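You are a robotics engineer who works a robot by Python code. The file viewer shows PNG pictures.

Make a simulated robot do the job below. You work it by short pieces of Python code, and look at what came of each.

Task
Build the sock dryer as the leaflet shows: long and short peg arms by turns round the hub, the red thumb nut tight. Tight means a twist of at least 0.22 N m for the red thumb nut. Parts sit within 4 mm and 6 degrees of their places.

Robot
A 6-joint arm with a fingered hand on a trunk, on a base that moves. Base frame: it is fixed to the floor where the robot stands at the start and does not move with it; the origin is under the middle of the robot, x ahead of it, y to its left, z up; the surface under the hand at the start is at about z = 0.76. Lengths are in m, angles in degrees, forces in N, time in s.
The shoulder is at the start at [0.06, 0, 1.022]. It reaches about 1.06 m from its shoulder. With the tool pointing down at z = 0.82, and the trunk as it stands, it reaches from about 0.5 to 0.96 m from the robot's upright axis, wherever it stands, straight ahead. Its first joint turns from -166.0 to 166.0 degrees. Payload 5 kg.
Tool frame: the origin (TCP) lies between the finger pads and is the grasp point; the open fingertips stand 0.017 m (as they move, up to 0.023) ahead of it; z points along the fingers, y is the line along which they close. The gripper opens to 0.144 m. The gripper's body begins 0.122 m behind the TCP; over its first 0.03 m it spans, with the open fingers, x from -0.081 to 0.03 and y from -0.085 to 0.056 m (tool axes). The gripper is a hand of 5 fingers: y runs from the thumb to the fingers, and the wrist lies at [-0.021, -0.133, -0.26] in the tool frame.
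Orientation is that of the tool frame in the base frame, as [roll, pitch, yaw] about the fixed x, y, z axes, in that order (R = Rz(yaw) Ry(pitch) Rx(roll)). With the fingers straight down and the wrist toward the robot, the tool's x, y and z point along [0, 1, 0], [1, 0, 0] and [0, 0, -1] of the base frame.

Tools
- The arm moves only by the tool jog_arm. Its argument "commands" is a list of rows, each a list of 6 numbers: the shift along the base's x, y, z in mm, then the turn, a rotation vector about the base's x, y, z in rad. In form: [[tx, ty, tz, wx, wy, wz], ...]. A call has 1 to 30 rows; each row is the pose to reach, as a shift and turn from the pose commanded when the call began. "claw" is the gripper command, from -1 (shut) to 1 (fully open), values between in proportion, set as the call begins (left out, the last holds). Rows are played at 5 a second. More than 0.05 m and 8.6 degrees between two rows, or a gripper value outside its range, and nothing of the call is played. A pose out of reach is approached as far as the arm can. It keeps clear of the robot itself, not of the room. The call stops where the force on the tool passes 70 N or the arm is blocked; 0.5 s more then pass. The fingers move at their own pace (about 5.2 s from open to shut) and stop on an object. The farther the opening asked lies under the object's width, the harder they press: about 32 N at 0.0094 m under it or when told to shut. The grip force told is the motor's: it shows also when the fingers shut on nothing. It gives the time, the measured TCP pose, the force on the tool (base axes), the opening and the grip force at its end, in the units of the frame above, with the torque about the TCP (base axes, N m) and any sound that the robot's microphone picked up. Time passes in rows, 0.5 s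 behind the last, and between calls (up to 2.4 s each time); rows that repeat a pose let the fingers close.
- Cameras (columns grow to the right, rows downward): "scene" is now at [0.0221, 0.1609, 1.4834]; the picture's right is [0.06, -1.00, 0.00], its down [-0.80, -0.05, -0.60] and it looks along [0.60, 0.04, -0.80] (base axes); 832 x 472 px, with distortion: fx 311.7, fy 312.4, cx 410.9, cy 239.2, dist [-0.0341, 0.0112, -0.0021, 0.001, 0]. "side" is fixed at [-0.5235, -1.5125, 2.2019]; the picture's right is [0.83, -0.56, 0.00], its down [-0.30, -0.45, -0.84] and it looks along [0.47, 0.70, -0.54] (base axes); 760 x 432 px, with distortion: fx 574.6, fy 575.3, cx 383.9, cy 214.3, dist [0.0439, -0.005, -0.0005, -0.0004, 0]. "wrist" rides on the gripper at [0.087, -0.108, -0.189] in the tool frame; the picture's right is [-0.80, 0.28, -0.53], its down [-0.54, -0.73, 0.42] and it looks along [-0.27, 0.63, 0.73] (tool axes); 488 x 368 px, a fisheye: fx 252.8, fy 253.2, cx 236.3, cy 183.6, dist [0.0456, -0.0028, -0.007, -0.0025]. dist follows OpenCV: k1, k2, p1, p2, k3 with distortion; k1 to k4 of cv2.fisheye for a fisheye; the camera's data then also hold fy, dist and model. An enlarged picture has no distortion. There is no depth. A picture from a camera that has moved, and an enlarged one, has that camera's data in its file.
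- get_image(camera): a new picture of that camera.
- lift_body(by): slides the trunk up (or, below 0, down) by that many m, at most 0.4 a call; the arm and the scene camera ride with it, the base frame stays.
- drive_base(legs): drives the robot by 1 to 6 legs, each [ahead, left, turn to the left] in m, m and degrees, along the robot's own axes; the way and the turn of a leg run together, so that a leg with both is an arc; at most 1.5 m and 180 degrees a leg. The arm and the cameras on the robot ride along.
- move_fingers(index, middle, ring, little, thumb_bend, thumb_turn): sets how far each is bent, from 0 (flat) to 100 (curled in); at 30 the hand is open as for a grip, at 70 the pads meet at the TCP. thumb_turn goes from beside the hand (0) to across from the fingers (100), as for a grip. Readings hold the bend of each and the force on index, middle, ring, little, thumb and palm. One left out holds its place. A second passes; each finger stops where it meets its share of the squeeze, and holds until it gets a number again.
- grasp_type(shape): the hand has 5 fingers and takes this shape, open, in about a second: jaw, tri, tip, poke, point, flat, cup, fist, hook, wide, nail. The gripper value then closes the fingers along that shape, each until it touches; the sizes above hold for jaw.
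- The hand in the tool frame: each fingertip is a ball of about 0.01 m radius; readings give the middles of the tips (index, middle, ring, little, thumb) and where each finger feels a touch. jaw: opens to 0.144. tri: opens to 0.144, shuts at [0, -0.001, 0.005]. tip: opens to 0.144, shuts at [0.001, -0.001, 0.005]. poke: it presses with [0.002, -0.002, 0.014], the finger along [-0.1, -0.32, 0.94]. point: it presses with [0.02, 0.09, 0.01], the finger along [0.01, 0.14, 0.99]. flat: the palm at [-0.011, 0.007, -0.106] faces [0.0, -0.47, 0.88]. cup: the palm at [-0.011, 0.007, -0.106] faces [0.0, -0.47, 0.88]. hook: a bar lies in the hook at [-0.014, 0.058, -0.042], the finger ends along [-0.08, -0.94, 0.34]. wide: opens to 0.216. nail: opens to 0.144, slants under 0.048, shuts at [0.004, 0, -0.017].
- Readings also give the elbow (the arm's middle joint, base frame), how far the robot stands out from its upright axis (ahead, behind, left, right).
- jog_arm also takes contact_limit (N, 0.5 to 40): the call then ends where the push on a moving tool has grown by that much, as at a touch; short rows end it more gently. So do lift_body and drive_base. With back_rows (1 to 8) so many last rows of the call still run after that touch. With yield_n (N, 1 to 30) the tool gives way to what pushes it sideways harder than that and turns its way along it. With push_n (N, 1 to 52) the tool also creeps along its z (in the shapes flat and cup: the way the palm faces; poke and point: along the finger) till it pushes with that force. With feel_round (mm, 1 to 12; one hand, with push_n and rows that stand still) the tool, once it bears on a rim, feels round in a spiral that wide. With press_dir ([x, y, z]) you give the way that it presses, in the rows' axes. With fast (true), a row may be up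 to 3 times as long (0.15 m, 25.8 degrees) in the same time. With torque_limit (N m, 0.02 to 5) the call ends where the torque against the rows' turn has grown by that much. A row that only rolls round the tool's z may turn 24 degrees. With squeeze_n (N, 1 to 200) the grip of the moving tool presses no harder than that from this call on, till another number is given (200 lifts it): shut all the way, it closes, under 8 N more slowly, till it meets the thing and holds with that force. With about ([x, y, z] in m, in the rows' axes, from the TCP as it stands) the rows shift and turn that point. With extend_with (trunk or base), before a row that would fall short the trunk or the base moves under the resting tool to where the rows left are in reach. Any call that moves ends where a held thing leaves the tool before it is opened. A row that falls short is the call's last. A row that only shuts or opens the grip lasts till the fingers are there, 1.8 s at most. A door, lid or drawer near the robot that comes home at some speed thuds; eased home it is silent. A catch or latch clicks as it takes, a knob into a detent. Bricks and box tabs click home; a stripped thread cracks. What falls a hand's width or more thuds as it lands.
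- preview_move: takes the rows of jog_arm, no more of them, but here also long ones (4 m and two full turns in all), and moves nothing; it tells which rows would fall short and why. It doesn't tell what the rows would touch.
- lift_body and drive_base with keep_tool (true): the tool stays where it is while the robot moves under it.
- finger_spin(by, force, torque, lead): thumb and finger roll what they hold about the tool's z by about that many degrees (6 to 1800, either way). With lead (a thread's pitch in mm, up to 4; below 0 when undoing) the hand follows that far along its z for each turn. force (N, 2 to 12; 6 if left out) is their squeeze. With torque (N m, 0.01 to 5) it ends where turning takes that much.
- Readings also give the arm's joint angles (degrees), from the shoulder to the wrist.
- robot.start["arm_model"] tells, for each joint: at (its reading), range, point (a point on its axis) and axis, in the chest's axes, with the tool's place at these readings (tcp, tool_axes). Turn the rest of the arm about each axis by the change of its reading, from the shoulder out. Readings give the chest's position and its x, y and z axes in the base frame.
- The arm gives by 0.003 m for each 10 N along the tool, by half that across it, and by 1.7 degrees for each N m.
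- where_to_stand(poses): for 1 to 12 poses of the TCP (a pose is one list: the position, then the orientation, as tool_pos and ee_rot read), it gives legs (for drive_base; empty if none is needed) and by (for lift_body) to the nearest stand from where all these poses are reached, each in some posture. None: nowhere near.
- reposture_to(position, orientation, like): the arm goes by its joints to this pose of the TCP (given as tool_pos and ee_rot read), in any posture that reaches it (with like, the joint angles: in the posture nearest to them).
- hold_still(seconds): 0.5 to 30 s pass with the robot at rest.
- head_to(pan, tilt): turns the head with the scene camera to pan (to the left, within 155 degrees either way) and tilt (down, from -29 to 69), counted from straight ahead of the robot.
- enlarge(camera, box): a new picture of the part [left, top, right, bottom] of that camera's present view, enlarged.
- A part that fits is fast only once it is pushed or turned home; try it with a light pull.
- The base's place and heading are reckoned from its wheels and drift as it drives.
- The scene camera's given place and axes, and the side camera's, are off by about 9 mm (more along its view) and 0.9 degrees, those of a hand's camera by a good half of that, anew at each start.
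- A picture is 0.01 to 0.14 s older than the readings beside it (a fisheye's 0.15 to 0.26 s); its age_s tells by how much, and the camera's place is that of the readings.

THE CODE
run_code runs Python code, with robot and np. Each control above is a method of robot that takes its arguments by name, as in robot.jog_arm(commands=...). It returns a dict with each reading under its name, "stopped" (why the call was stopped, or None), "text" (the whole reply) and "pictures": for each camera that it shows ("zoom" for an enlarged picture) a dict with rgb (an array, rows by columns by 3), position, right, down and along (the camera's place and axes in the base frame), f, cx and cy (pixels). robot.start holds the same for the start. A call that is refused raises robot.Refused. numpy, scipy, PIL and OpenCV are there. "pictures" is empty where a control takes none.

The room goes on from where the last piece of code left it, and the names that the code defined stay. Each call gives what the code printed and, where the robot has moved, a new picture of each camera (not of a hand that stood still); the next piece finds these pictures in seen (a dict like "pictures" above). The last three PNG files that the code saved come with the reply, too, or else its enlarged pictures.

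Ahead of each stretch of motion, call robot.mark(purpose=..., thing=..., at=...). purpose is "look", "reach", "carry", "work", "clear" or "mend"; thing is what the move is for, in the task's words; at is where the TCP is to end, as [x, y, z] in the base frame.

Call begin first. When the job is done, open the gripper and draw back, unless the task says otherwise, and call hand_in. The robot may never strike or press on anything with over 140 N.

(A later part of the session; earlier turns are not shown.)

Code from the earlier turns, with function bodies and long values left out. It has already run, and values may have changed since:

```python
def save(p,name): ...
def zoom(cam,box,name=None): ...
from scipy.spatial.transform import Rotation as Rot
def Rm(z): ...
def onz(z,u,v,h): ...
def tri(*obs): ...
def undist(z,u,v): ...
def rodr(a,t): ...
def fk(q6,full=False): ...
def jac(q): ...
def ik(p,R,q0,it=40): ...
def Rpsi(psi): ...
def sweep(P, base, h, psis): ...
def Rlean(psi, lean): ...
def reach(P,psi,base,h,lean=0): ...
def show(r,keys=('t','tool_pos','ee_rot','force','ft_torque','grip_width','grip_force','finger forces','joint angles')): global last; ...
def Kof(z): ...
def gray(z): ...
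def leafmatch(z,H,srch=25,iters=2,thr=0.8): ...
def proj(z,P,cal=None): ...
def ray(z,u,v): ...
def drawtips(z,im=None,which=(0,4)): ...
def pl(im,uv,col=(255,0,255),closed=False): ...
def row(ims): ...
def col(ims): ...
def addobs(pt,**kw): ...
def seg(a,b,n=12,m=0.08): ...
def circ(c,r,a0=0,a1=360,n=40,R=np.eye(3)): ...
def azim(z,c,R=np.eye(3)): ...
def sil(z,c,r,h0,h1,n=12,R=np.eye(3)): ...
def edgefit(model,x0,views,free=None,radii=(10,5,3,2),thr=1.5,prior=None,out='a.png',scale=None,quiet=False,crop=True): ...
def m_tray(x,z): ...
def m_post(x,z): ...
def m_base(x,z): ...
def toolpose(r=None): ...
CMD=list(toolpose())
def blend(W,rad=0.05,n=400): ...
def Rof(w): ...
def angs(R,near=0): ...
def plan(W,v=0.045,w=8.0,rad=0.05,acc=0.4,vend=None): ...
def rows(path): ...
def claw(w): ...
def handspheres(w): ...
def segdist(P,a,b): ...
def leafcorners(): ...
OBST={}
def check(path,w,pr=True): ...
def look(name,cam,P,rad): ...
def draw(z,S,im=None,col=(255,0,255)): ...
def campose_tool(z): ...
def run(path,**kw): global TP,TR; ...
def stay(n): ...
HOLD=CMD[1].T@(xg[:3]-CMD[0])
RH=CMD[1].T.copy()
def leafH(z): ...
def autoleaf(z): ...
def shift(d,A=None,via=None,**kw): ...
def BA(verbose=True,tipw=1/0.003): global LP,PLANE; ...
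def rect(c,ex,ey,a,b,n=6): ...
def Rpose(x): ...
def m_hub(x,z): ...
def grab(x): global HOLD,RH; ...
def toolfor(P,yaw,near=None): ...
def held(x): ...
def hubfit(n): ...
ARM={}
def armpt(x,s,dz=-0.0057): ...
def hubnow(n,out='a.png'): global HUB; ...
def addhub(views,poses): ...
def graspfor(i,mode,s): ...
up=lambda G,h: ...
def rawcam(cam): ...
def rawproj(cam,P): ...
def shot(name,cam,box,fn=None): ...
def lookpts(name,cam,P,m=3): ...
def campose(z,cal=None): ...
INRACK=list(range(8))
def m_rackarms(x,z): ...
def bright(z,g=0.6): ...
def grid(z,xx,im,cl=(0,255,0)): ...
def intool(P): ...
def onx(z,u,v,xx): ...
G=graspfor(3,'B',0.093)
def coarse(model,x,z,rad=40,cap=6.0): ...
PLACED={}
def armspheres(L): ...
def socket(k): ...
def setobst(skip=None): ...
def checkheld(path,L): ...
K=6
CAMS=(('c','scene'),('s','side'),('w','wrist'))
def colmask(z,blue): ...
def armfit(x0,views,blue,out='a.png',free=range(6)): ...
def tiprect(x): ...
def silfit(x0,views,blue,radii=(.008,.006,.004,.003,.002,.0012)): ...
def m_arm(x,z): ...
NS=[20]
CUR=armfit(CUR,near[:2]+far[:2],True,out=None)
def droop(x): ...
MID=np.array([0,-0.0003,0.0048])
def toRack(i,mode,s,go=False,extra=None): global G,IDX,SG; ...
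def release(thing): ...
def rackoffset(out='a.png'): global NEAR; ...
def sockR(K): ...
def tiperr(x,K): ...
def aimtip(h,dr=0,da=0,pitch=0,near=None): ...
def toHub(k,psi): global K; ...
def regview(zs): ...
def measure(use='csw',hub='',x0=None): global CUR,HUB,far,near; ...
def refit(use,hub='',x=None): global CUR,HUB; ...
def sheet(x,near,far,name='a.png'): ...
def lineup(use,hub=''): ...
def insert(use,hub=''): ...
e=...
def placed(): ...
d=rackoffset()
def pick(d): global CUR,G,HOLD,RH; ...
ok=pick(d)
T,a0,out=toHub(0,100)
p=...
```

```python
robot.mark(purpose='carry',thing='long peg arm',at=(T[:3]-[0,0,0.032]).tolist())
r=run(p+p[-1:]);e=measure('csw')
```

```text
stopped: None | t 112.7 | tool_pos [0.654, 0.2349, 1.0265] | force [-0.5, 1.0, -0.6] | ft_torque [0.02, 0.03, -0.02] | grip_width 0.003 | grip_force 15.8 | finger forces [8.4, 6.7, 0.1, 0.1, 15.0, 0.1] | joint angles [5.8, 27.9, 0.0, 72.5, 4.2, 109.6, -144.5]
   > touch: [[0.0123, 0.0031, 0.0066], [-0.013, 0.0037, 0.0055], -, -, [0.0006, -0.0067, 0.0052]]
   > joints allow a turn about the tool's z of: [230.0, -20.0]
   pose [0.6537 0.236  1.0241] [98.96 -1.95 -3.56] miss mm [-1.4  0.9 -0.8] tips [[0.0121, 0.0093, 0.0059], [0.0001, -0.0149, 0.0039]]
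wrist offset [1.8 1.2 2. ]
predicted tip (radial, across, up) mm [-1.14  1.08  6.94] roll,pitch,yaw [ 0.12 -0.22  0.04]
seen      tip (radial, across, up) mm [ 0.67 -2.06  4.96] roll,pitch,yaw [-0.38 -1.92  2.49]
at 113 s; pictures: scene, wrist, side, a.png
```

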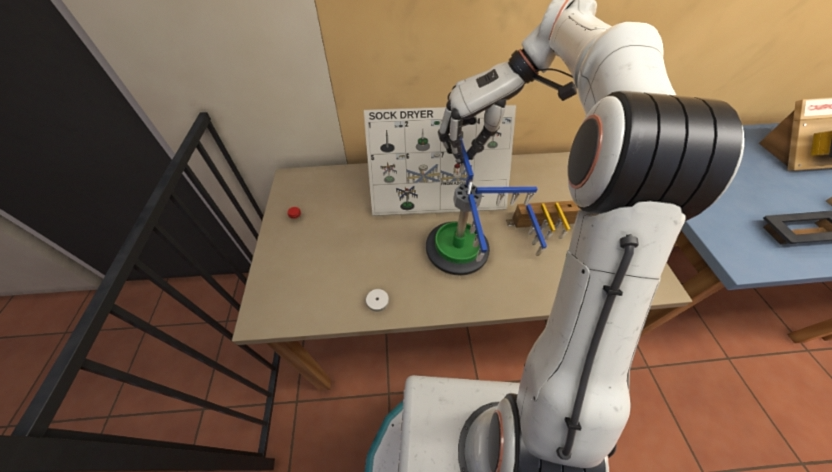

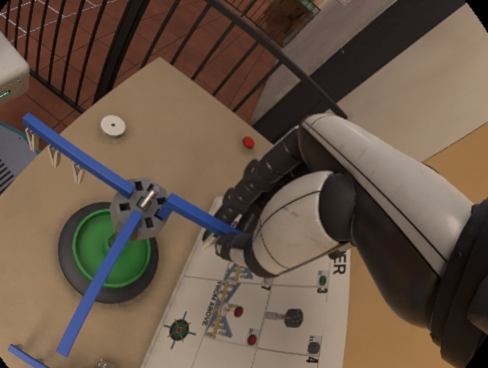

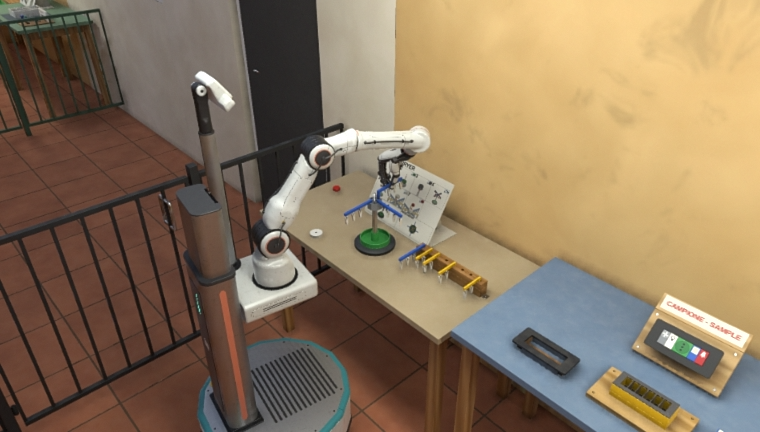

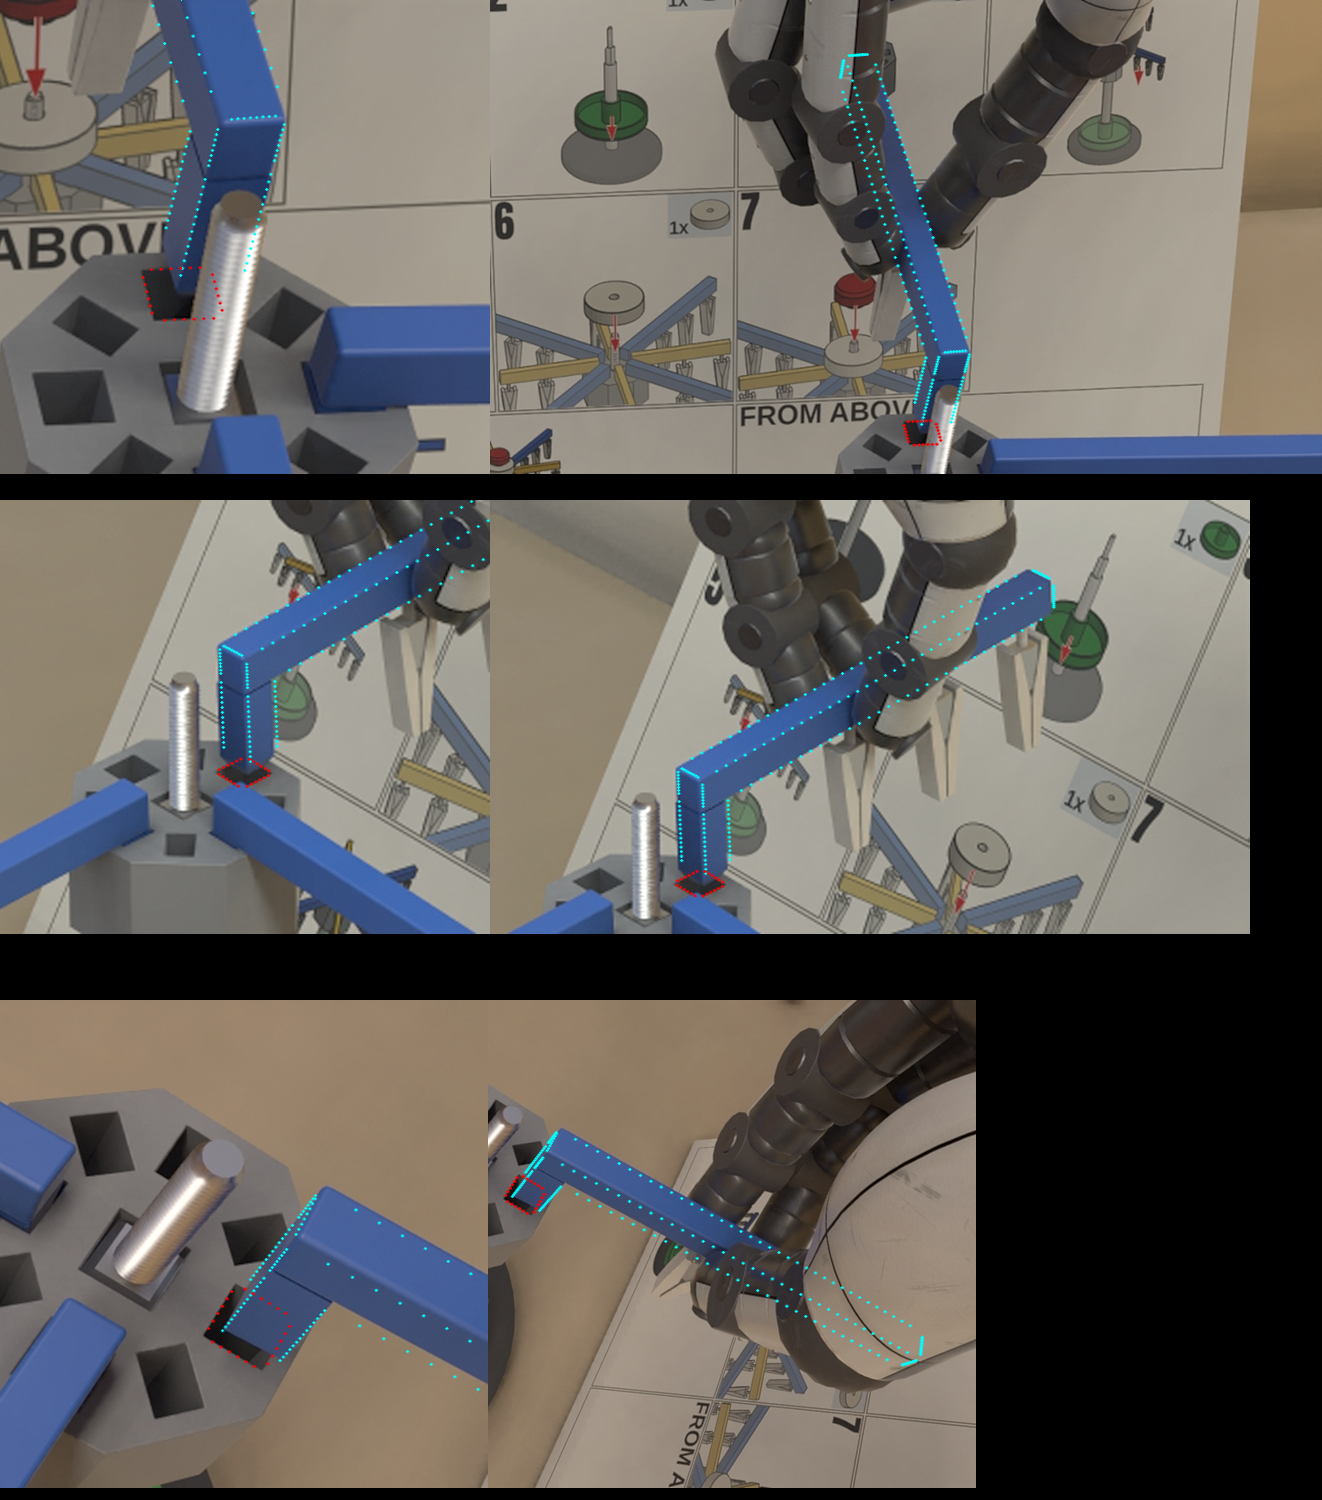

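```python
def lineup(use,hub='',h0=0.006):
    p=plan([aimtip(min(0.006,h0)),aimtip(0.0025)],v=0.004,w=1.2,rad=0.002);run(p+p[-1:]);return measure(use,hub)
e=refit('cs','cs');e=lineup('cs','cs',e[2]-.0005)
if np.abs(e[:2]).max()<0.0013 and e[2]>0.001: e=insert('cs')
```

```text
hub [0.5733 0.2228 0.9805] [ 1.96 -1.47  9.23]
predicted tip (radial, across, up) mm [ 0.73 -2.07  4.94] roll,pitch,yaw [-0.44 -1.88  2.42]
seen      tip (radial, across, up) mm [-0.2  -1.6   4.71] roll,pitch,yaw [ 0.09 -2.09  2.26]
stopped: None | t 113.9 | tool_pos [0.6547, 0.2341, 1.0233] | force [0.7, 0.2, -0.8] | ft_torque [-0.03, -0.05, 0.04] | grip_width 0.003 | grip_force 16.2 | finger forces [8.4, 6.6, 0.0, 0.0, 15.0, 0.0] | joint angles [5.9, 29.2, 0.0, 71.3, 3.8, 110.2, -142.1]
   > touch: [[0.0119, 0.0022, 0.0063], [-0.0128, 0.004, 0.0057], -, -, [-0.0005, -0.0076, 0.0049]]
   > joints allow a turn about the tool's z of: [220.0, -20.0]
   pose [0.6541 0.2362 1.0204] [97.06  0.31 -3.68] miss mm [-1.4  0.6  0.7] tips [[0.0121, 0.0093, 0.0059], [0.0001, -0.0149, 0.0039]]
hub [0.5732 0.2228 0.9805] [ 1.96 -1.46  9.24]
predicted tip (radial, across, up) mm [-1.21  0.64  3.34] roll,pitch,yaw [0.21 0.1  0.28]
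seen      tip (radial, across, up) mm [-0.01 -0.65  3.18] roll,pitch,yaw [-0.09 -0.08  0.32]
stopped: None | t 116.1 | tool_pos [0.6565, 0.2345, 0.9956] | force [-0.2, -0.2, 0.3] | ft_torque [0.0, 0.02, -0.02] | grip_width 0.003 | grip_force 15.9 | finger forces [8.3, 6.6, 0.0, 0.1, 15.0, 0.1] | joint angles [5.8, 29.8, 0.0, 74.2, 6.1, 105.9, -141.9]
   > touch: [[0.0122, 0.0032, 0.0067], [-0.0125, 0.0047, 0.0052], -, -, [0.0, -0.0074, 0.0053]]
   > joints allow a turn about the tool's z of: [230.0, -20.0]
   pose [0.6552 0.2375 0.9936] [96.61  0.24 -3.76] miss mm [0.4 0.1 1. ] tips [[0.0121, 0.0093, 0.0059], [0.0001, -0.0149, 0.0039]]
predicted tip (radial, across, up) mm [  0.53   0.19 -23.7 ] roll,pitch,yaw [-0.03 -0.17 -0.13]
seen      tip (radial, across, up) mm [  0.57   3.11 -24.41] roll,pitch,yaw [ 6.06  0.02 -0.1 ]
at 116 s; pictures: scene, wrist, side, a.png
```

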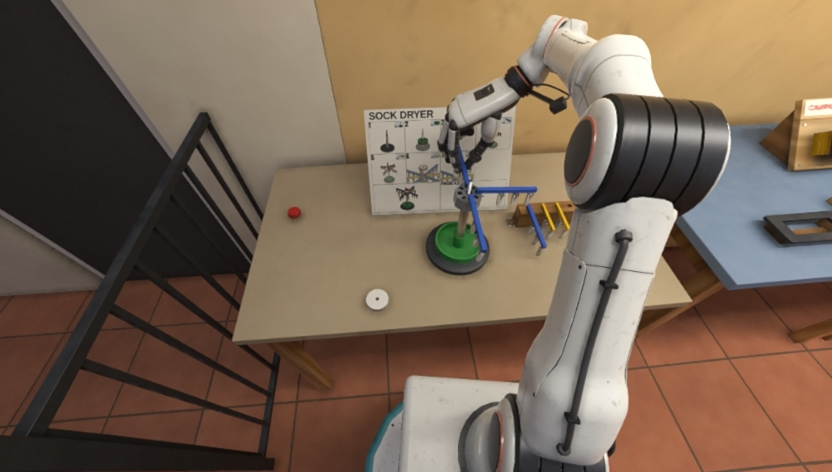

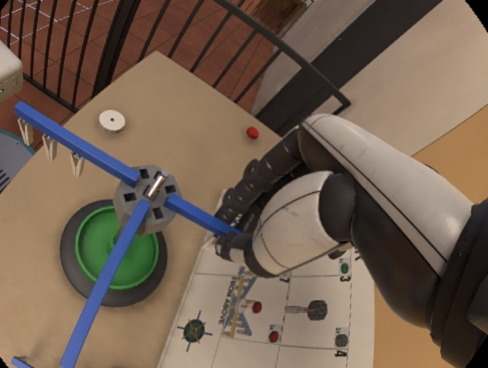

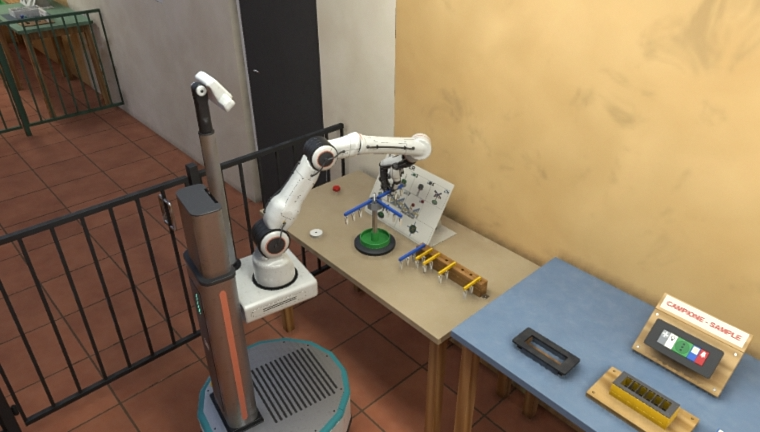

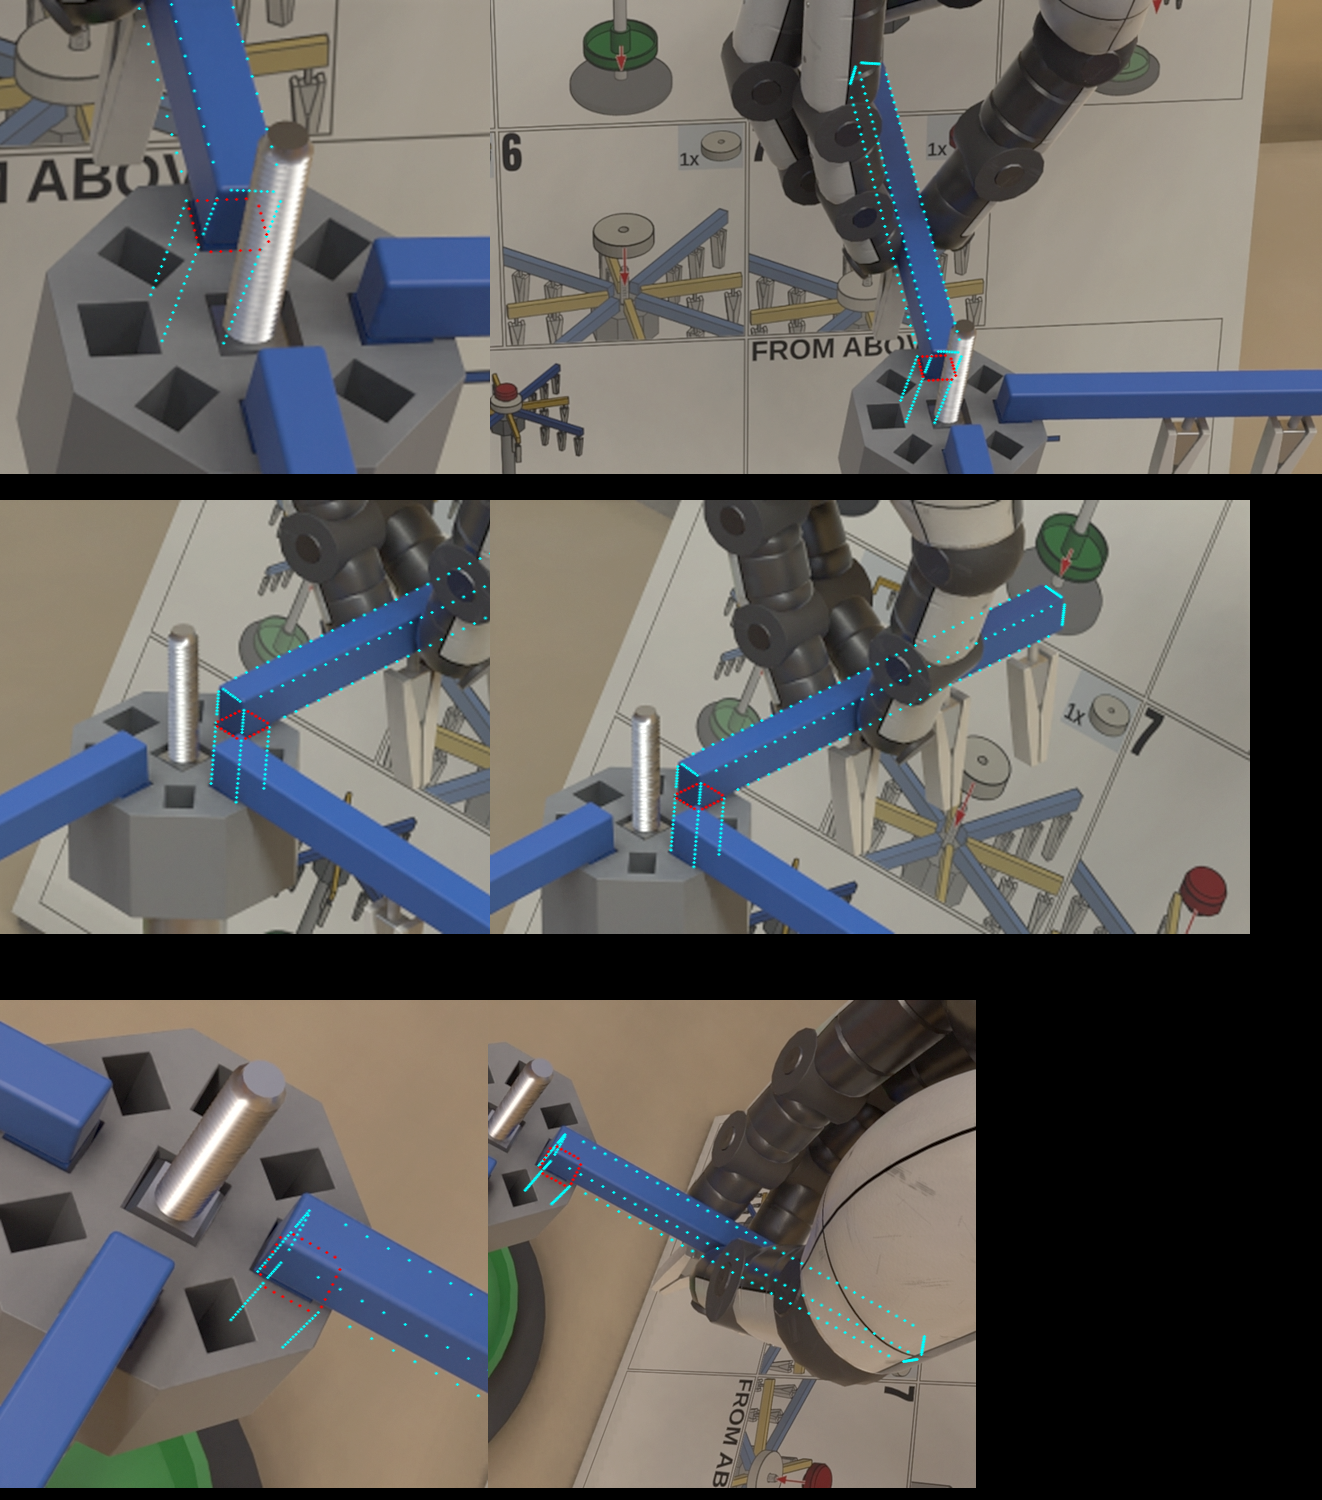

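```python
placed()
def fitplaced(k,use='cs'):
    x=PLACED[k].copy();x[9]=0;NS[0]+=1
    vs=[lookpts('%s%d_p'%(a,NS[0]),c,[armpt(x,-.01,.01),armpt(x,-.01,-.03),armpt(x,x[6]+.01,.01),armpt(x,x[6]+.01,-.06)]) for a,c in CAMS if a in use]
    y=armfit(x,vs,x[6]>.1,out=None);return y,vs
y6,vs=fitplaced(6);PLACED[6]=y6;print(armpt(y6,0,0),armpt(y6,.14,0),np.degrees(y6[3:6]))
P=CMD[0]+CMD[1]@[0,0.03,-0.075]
c=look('ck','scene',P,0.075);s=look('sk','side',P,0.075)
def spheres(z,S,im=None):
    im=bright(z,.7) if im is None else im;o,R=campose(z)
    for *P,r in S:
        P=np.array(P);d=(P-o)/np.linalg.norm(P-o);a=np.cross(d,[0,0,1]);a/=np.linalg.norm(a);b=np.cross(d,a);t=np.linspace(0,2*np.pi,40);pl(im,proj(z,P+r*(np.outer(np.cos(t),a)+np.outer(np.sin(t),b))),(0,255,255))
    return im
H=handspheres(0.006);idx=[12,17,23,72,74,76];SS=np.c_[CMD[0]+H[idx,:3]@CMD[1].T,H[idx,3]];print(H[idx])
save(col([spheres(c,SS),spheres(s,SS)]),'a.png')
A_=armspheres(.14);SS=np.c_[y6[:3]+A_[17:,:3]@Rpose(y6).T,A_[17:,3]];save(col([spheres(v,SS) for v in vs]),'b.png')
```

```text
[0.5762 0.201  0.9919] [0.5986 0.0631 0.9827] [  3.9012  -0.3845 -80.7785]
[[ 0.      0.013   0.005   0.0105]
 [ 0.005   0.0462 -0.05    0.013 ]
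 [ 0.01    0.045  -0.1     0.016 ]
 [ 0.01    0.04   -0.112   0.02  ]
 [ 0.01    0.002  -0.1332  0.0208]
 [ 0.01   -0.036  -0.1544  0.0216]]
at 116 s; pictures: a.png, b.png
```

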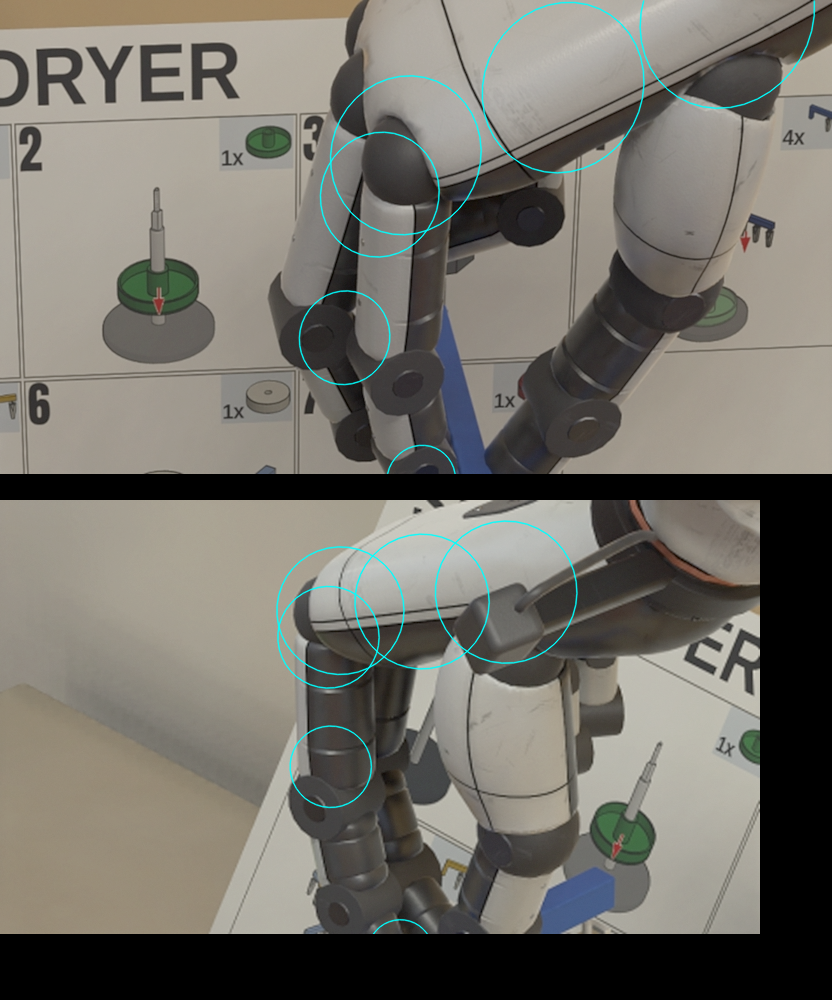

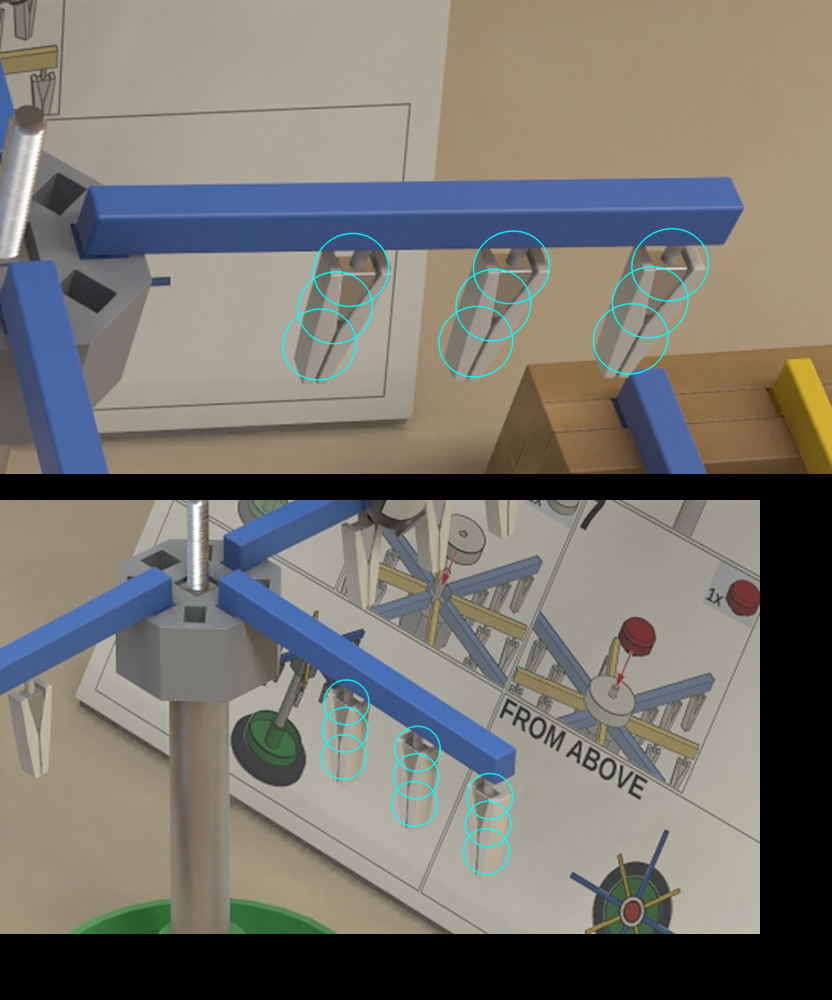

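```python
for nm,a,b in [('index MCP',(400,160),(325,110)),('index PIP disc',(408,383),(316,308)),('index DIP disc',(428,472),(339,412))]:
    P,e=tri((c,*a),(s,*b));print(nm,intool(P),e)
print('mid PIP disc',onx(c,316,338,-0.001),'mid MCP',onx(c,365,90,-0.012),'mid DIP disc',onx(c,362,437,-0.003))
def handspheres(w):
    S=[]
    def cap(a,b,r0,r1,n=6):
        for t in np.linspace(0,1,n): S.append([*(np.array(a)*(1-t)+np.array(b)*t),r0*(1-t)+r1*t])
    m=(0.002,-0.040-w*0.2,-0.065)
    cap((0,-w/2-.01,.004),m,.0095,.015);cap(m,(0.008,-.045,-.125),.02,.027)
    d=(0.013,0.026+0.45*w,-0.012);k=(0.014,0.036+0.3*w,-0.042);cap((0.012,w/2+.01,.005),d,.009,.012,4);cap(d,k,.012,.014,4);cap(k,(0.014,0.042,-0.10),.014,.014,7)
    d=(-0.014,0.034+0.45*w,-0.007);k=(-0.014,0.053+0.3*w,-0.035);cap((-0.012,w/2+.01,.005),d,.009,.012,4);cap(d,k,.012,.015,4);cap(k,(-0.012,0.047,-0.10),.014,.014,7)
    for x,dz in ((-.038,0),(-.063,-.008)):
        cap((x,-.010,-.082+dz),(x,.01,-.06+dz),.011,.012,3);cap((x,.01,-.06+dz),(x,.03,-.052+dz),.012,.013,3);cap((x,.03,-.052+dz),(x,.043,-.11),.013,.014,4)
    for x in (-.062,-.037,-.012,.012): cap((x,.034,-.112),(x,-.055,-.165),.017,.022)
    cap((-.021,-.075,-.185),(-.021,-.133,-.26),.048,.06,4);S.append([.087,-.112,-.195,.025])
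    return np.array(S)
def armspheres(L):
    S=[[s,0,-.006,.008] for s in np.linspace(0,L-.003,14)]+[[0,0,-h,.007] for h in (.016,.024,.031)]
    for s in ([.064,.098,.132] if L>.1 else [.048,.082]): S+=[[s,0,-h,r] for h,r in ((.021,.009),(.032,.008),(.043,.007),(.054,.006))]
    return np.array(S)
def setobst(skip=None):
    for k in list(OBST):
        if k!='hub': del OBST[k]
    for i in INRACK:
        if i!=skip: OBST['r%d'%i]=(armpt(ARM[i],0),armpt(ARM[i],ARM[i][6]-.003),0.006)
    for k,x in PLACED.items():
        OBST['p%d'%k]=(armpt(x,0),armpt(x,x[6]-.003),0.007)
        for j,s in enumerate([.064,.098,.132] if x[6]>.1 else [.048,.082]): OBST['p%d_%d'%(k,j)]=(armpt(x,s,-.02),armpt(x,s,-.053),0.008)
setobst()
for s_,ln,nd in ((.066,-2.25,0),(.045,-2.25,0),(.045,1,0),(.045,1,3),(.045,1,-3),(.042,1,-3)):
    A=[99.2,ln,nd];g=armpt(ARM[0],s_)-Rof(A)@MID;b,Q=check([(g+[0,0,h],Rof(A)) for h in (0,.01,.02,.03,.04)],0.02,pr=False)
    print(s_,ln,nd,{k:(round(v[0]*1000),v[1],v[2]) for k,v in b.items() if v[0]<0.04},Q[0].round(1),(Rof(A)@[0,0.013,0])[2])
```

```text
index MCP [ 0.0143  0.042  -0.1129] [np.float64(0.4), np.float64(0.4)]
index PIP disc [ 0.0244  0.0298 -0.0494] [np.float64(0.0), np.float64(0.0)]
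index DIP disc [ 0.0228  0.0177 -0.0163] [np.float64(0.2), np.float64(0.2)]
mid PIP disc [-0.001   0.053  -0.0452] mid MCP [-0.012   0.0492 -0.1175] mid DIP disc [-0.003   0.0332 -0.0084]
0.066 -2.25 0 {'r0': (4, 0, 0), 'r1': (6, 0, 1), 'p6': (-3, 4, 26), 'p6_1': (28, 4, 37), 'p6_2': (-1, 4, 25)} [  25.    40.3   80.6    1.3   98.4 -166.     0.     0.1] 0.0
0.045 -2.25 0 {'r0': (4, 0, 0), 'r1': (6, 0, 1), 'p6': (3, 4, 26), 'p6_1': (35, 4, 26), 'p6_2': (5, 3, 26)} [  24.    43.    75.9    0.8  100.1 -164.9    0.     0.1] 0.0
0.045 1 0 {'r0': (4, 0, 0), 'r1': (6, 0, 1), 'p6': (7, 4, 26), 'p6_1': (37, 4, 25), 'p6_2': (9, 4, 25)} [  23.3   45.2   72.2   -2.5  103.9 -163.2    0.     0.1] 0.0
0.045 1 3 {'r0': (4, 0, 0), 'r1': (7, 0, 0), 'p6': (6, 4, 26), 'p6_1': (32, 4, 26), 'p6_2': (5, 3, 26)} [  22.2   43.5   74.2   -2.8  100.4 -160.7    0.     0.1] -0.0006802638079030708
0.045 1 -3 {'r0': (4, 0, 0), 'r1': (5, 0, 1), 'p6': (10, 4, 26), 'p6_2': (12, 4, 22)} [  24.3   47.    70.2   -2.4  107.5 -165.7    0.     0.1] 0.0006802638079030708
0.042 1 -3 {'r0': (4, 0, 0), 'r1': (5, 0, 1), 'p6': (12, 4, 26), 'p6_2': (14, 4, 22)} [  24.1   47.4   69.5   -2.5  107.8 -165.6    0.     0.1] 0.0006802638079030708
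at 116 s; pictures: none, as the robot has not moved
```

```python
r=release('long peg arm')
IDX=0;SG=0.043;A=[99.2,1,-3];G=np.r_[armpt(ARM[0],SG)-Rof(A)@MID,A];a0=angs(CMD[1]);setobst()
p=plan([[*(CMD[0]+[0,0,0.055]),*a0],[0.675,-0.02,1.04,*A],[G[0]+0.015,G[1]-0.025,G[2]+0.05,*A],up(G,0.023)],v=0.035,rad=[0.025,0.07,0.03],acc=0.16)
b,Q=check(p,0.02);print(Q[:,5].min(),robot.preview_move(commands=rows(p))['text'].split('\n')[0])
if min(v[0] for k,v in b.items() if k!='p0')>0.008 and Q[:,6].max()<1:
    robot.mark(purpose='reach',thing='long peg arm',at=G[:3].tolist());r=run(p+p[-1:])
    d=rackoffset()
    P=CMD[0]+CMD[1]@[0,0.02,-0.06];c=look('ck','scene',P,0.10);s=look('sk','side',P,0.10);save(col([drawtips(c,bright(c),(0,1,4)),drawtips(s,bright(s),(0,1,4))]),'b.png')
```

```text
stopped: None | t 117.8 | tool_pos [0.6564, 0.2346, 0.9957] | force [-0.7, -1.1, -0.4] | ft_torque [0.01, 0.0, -0.03] | grip_width 0.0216 | grip_force 0.1 | finger forces [0.1, 0.0, 0.0, 0.0, 0.0, 0.0] | joint angles [5.8, 29.8, 0.0, 74.2, 6.1, 105.9, -141.9]
   > mean force: [0.06, 0.17, -0.17]
   > joints allow a turn about the tool's z of: [230.0, -20.0]
   pose [0.6551 0.2376 0.9937] [96.63  0.23 -3.75] miss mm [-0.1  0.1  0.1] tips [[0.0113, 0.0206, 0.0059], [0.0, -0.0226, 0.0034]]
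rows 19 clear {'post': (62, 0, 12), 'table': (78, 18, 0), 'hub': (36, 0, 12), 'r0': (15, 18, 0), 'r1': (16, 18, 0), 'r2': (47, 16, 0), 'p6': (17, 18, 80), 'p6_0': (76, 18, 26), 'p6_1': (43, 18, 24), 'p6_2': (14, 18, 23), 'p4': (79, 0, 12), 'p0': (4, 0, 0), 'p0_0': (13, 0, 0), 'p0_1': (24, 0, 27), 'p0_2': (49, 0, 27)} q end [  24.   46.   69.   -4.  110. -166.] max dq [2.8 4.1 6.5 5.8 8.4 6.2] err 21.3 min sv 0.036
-172.0 would fall short: row 11, 12 (row 11: joint 6 at its end (1 is at the shoulder); short by 0.022 m and 1.0 degrees; another posture of the arm reaches the last pose; with extend_with the robot looks for a place from which the rows are in reach)
at 118 s; pictures: scene, wrist, side
```

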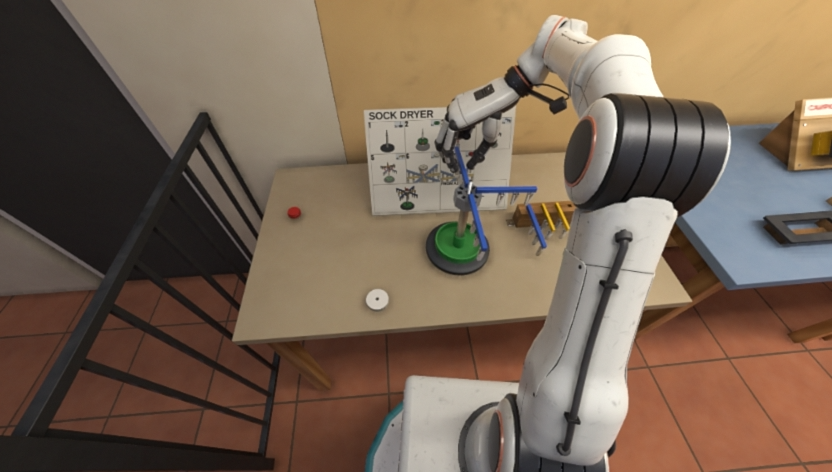

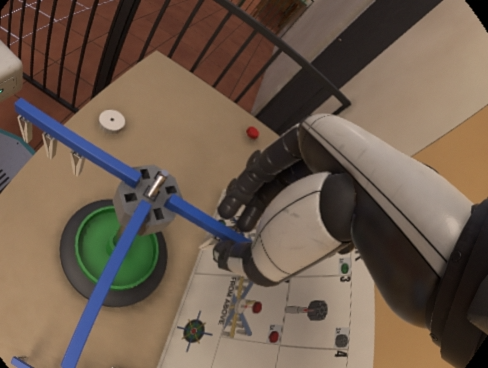

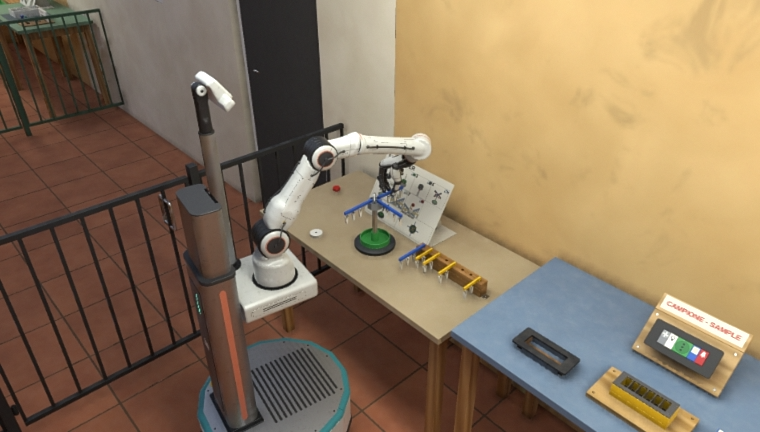

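```python
y6,vs=fitplaced(6);PLACED[6]=y6;print(armpt(y6,.14,0));setobst()
p=plan([[*(CMD[0]+[0,0,0.055]),*a0],[0.668,-0.012,1.04,88,0,-1],[G[0]+0.015,G[1]-0.02,G[2]+0.05,96,1,-2.5],up(G,0.023)],v=0.035,rad=[0.025,0.07,0.03],acc=0.16)
b,Q=check(p,0.02);print(Q[:,5].min(),robot.preview_move(commands=rows(p))['text'].split('\n')[0])
if min(v[0] for k,v in b.items() if k!='p0')>0.008 and Q[:,6].max()<1:
    robot.mark(purpose='reach',thing='long peg arm',at=G[:3].tolist());r=run(p+p[-1:]);MISS=CMD[0]-p[-1][0]
    d=rackoffset()
    P=CMD[0]+CMD[1]@[0,0.02,-0.06];c=look('ck','scene',P,0.10);s=look('sk','side',P,0.10);save(col([drawtips(c,bright(c),(0,1,4)),drawtips(s,bright(s),(0,1,4))]),'b.png')
```

```text
[0.6001 0.0633 0.9823]
rows 18 clear {'post': (62, 0, 12), 'table': (78, 17, 0), 'hub': (36, 0, 12), 'r0': (15, 17, 0), 'r1': (16, 17, 0), 'r2': (50, 15, 0), 'p6': (16, 17, 80), 'p6_0': (75, 17, 26), 'p6_1': (43, 17, 26), 'p6_2': (14, 17, 26), 'p4': (79, 0, 12), 'p0': (5, 0, 0), 'p0_0': (13, 0, 0), 'p0_1': (24, 0, 27), 'p0_2': (49, 0, 27)} q end [  24.   46.   69.   -4.  110. -166.] max dq [3.  2.7 3.4 2.3 3.5 2.6] err 0.1 min sv 0.066
-165.7590234435762 every row is in reach
stopped: None | t 122.0 | tool_pos [0.6452, 0.013, 0.8544] | force [-0.6, 0.5, 0.2] | ft_torque [-0.02, -0.02, -0.03] | grip_width 0.0216 | grip_force 0.0 | finger forces [0.0, 0.0, 0.1, 0.0, 0.0, 0.1] | joint angles [24.3, 45.8, 0.0, 68.3, -4.2, 110.9, -165.5]
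   > joints allow a turn about the tool's z of: [100.0, 0.0]
   pose [0.6451 0.0147 0.8527] [98.95  1.09 -2.72] miss mm [ 1.  -1.7 -0.1] tips [[0.0113, 0.0206, 0.0059], [0.0, -0.0226, 0.0034]]
rack seen off by mm [-1.2  0.4 -0. ]
at 122 s; pictures: scene, wrist, side, a.png, b.png
```

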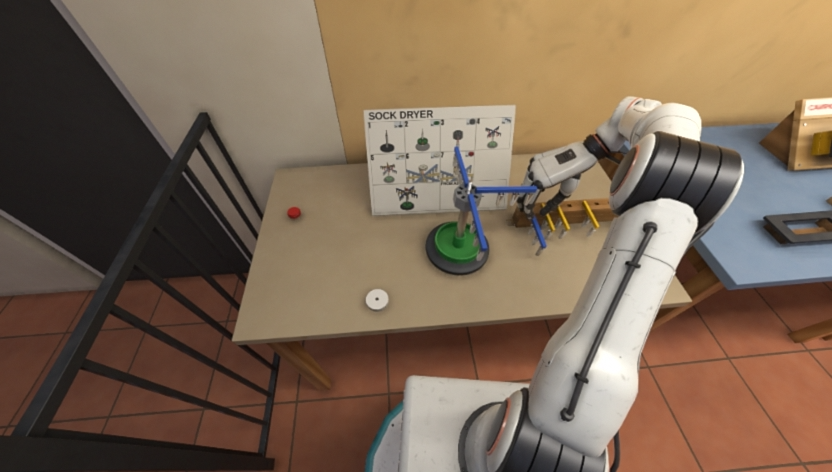

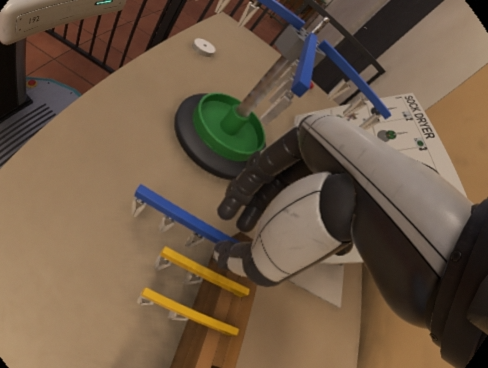

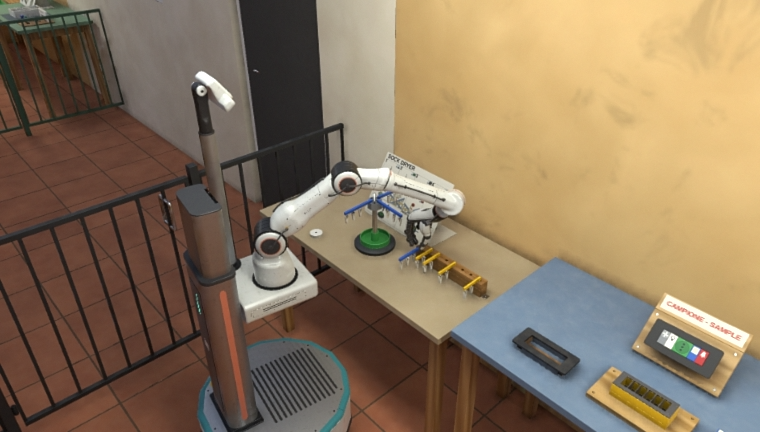

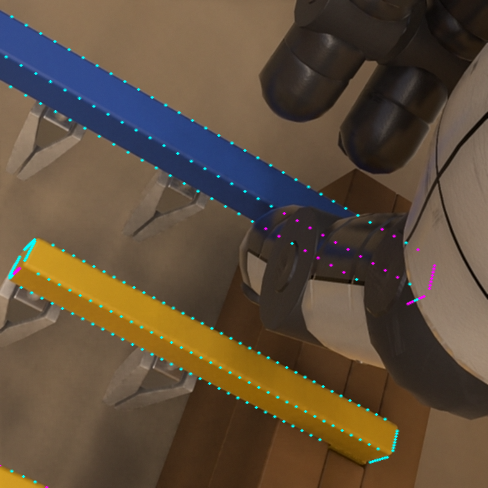

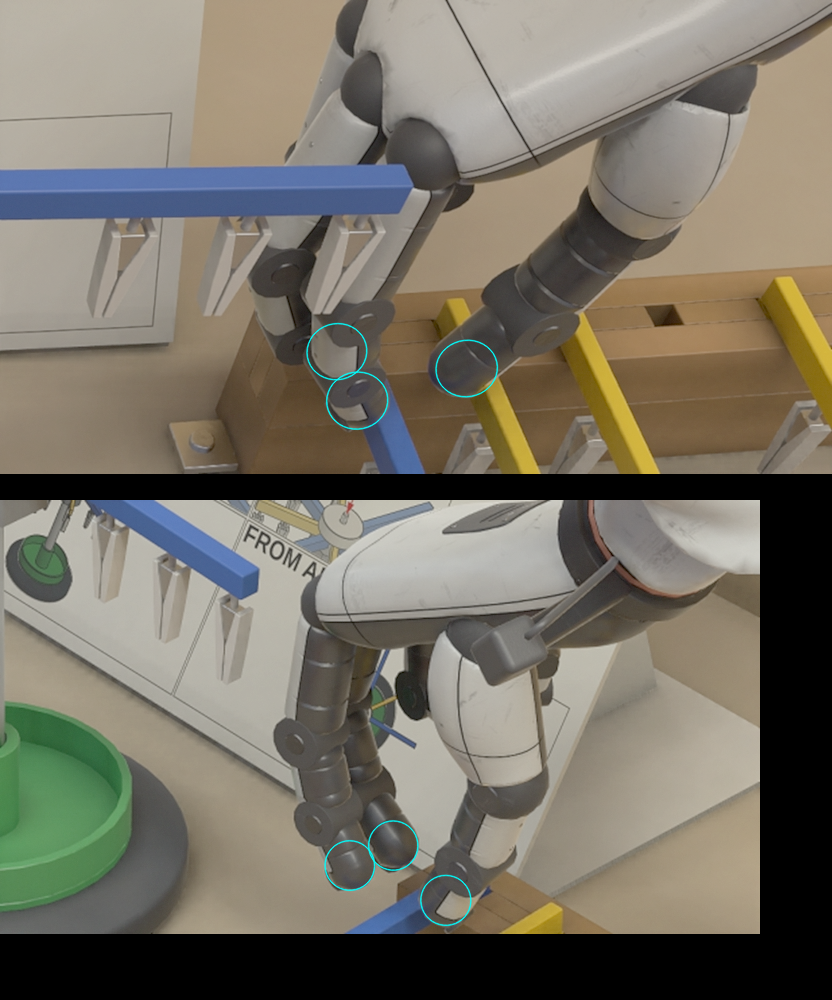

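```python
hv=hubnow(NS[0],out='b.png')
CMD[0]=CMD[0]-0.4*MISS
ok=pick(d);print(ok)
T,a0,out=toHub(2,10)
W=[[*(CMD[0]+[0,0,0.045]),*a0],[*(CMD[0]+[0.022,-0.008,0.11]),96,0,-2],[0.66,0.015,1.10,85,0,-2],[0.575,0.26,1.10,25,*T[4:]],up(T,0.04)+0.015*out,T]
p=plan(W,v=0.04,w=7.5,rad=[0.015,0.04,0.06,0.04,0.02],acc=0.14)
b,Q=check(p,0.01);bh=checkheld(p,0.14);print(Q[:,5].min())
```

```text
hub [0.5742 0.223  0.9803] [1.63 0.11 9.18]
stopped: None | t 123.3 | tool_pos [0.6434, 0.0143, 0.8328] | force [0.2, 0.8, 0.6] | ft_torque [-0.02, 0.03, 0.02] | grip_width 0.0216 | grip_force 0.1 | finger forces [0.0, 0.1, 0.1, 0.0, 0.1, 0.1] | joint angles [24.4, 47.4, 0.0, 68.9, -3.1, 109.0, -166.2]
   > joints allow a turn about the tool's z of: [100.0, 0.0]
   pose [0.6435 0.0158 0.8306] [99.44  1.1  -3.26] miss mm [-0.2 -1.   0.8] tips [[0.0113, 0.0206, 0.0059], [0.0, -0.0226, 0.0034]]
stopped: None | t 124.8 | tool_pos [0.6433, 0.0142, 0.8328] | force [0.2, 0.7, 0.0] | ft_torque [-0.01, 0.02, 0.0] | grip_width 0.0054 | grip_force 15.6 | finger forces [7.1, 7.5, 0.0, 0.1, 14.3, 0.1] | joint angles [24.4, 47.4, 0.0, 69.0, -3.1, 109.0, -166.2]
   > mean force: [-0.04, 0.39, 0.21]
   > touch: [[0.0121, 0.0032, 0.0046], [-0.0118, 0.0041, 0.0043], -, -, [0.0003, -0.0055, 0.004]]
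   > joints allow a turn about the tool's z of: [100.0, 0.0]
   pose [0.6434 0.0157 0.8307] [99.45  1.09 -3.23] miss mm [-0.1 -0.1  0.1] tips [[0.0131, 0.0111, 0.0048], [0.0001, -0.0147, 0.0054]]
[[0.0131, 0.0111, 0.0048], [-0.0132, 0.0114, 0.0047], [0.0001, -0.0147, 0.0054]]
bar in tool [-0.0008  0.0003  0.0057]
True
rows 23 clear {'post': (41, 22, 27), 'table': (65, 0, 0), 'hub': (30, 22, 27), 'r1': (13, 0, 0), 'r2': (49, 0, 2), 'p6': (11, 2, 26), 'p6_0': (75, 2, 34), 'p6_1': (44, 2, 25), 'p6_2': (14, 1, 26), 'p4': (55, 22, 27), 'p0': (45, 22, 27), 'p0_0': (70, 22, 30)} q end [-11. -13. 122.  -5.  37.  -9.] max dq [ 5.3  7.   9.5  6.4 10.6 15.7] err 0.1 min sv 0.064
held clear {'stud': (8, 22), 'hub': (7, 22), 'r1': (26, 1), 'p6': (29, 22), 'p4': (16, 22), 'p0': (15, 22)}
-166.36761270078495
at 125 s; pictures: scene, wrist, side, b.png
```

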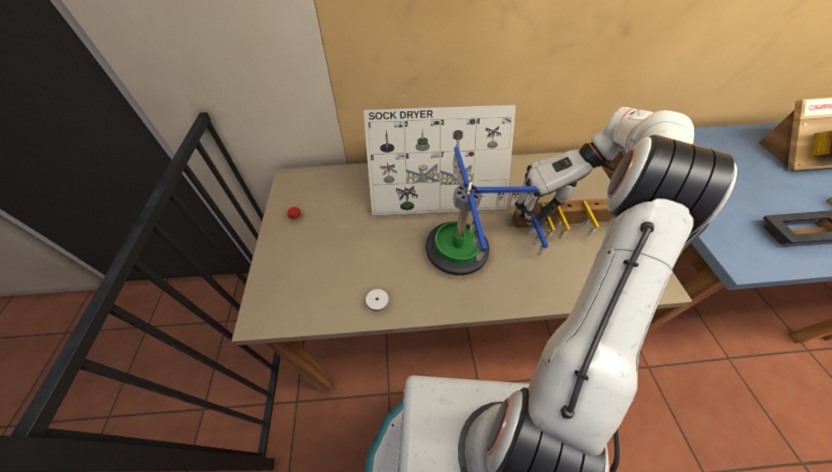

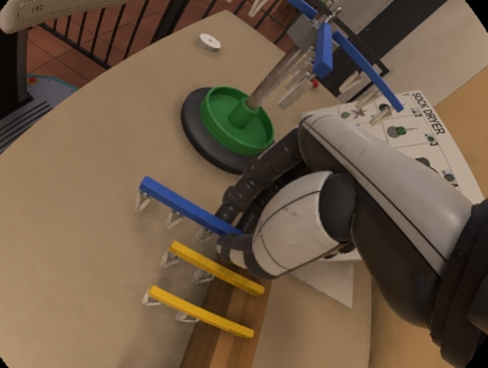

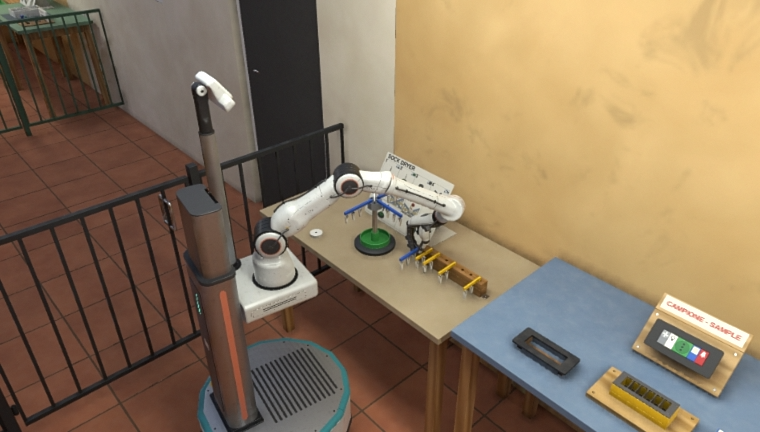

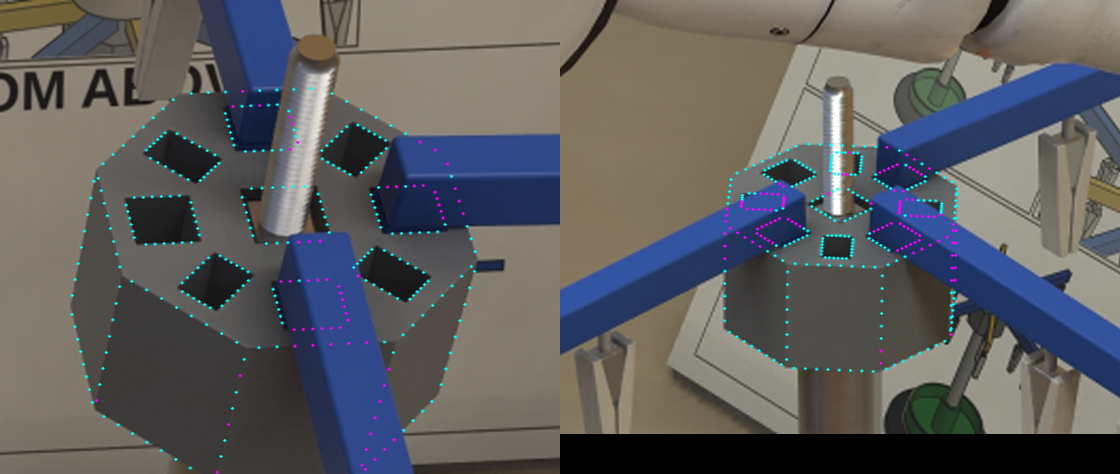

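```python
p=plan(W,v=0.035,w=6,rad=[0.015,0.04,0.06,0.04,0.02],acc=0.14);print(len(p))
robot.mark(purpose='carry',thing='long peg arm',at=(T[:3]-[0,0,0.032]).tolist())
r=run(p+p[-1:]);e=measure('cs')
```

```text
26
stopped: None | t 131.2 | tool_pos [0.565, 0.2846, 1.0272] | force [0.5, -0.2, -0.5] | ft_torque [0.0, 0.0, 0.01] | grip_width 0.0045 | grip_force 15.9 | finger forces [7.2, 7.5, 0.0, 0.0, 15.1, 0.1] | joint angles [-10.9, -13.2, 0.0, 121.8, -4.7, 37.8, -9.3]
   > touch: [[0.0116, 0.0032, 0.0041], [-0.0123, 0.0031, 0.0046], -, -, [0.0008, -0.0066, 0.0057]]
   > joints allow a turn about the tool's z of: [220.0, 0.0]
   pose [0.5664 0.2857 1.0249] [ 8.93  4.97 -1.78] miss mm [ 1.3  0.7 -1.3] tips [[0.012, 0.0096, 0.005], [0.0001, -0.0147, 0.0054]]
predicted tip (radial, across, up) mm [ 0.39 -1.17  6.72] roll,pitch,yaw [ 0.17  0.03 -0.11]
seen      tip (radial, across, up) mm [ 1.92 -0.01  9.01] roll,pitch,yaw [ 1.11 -0.14  0.55]
at 131 s; pictures: scene, wrist, side, a.png
```

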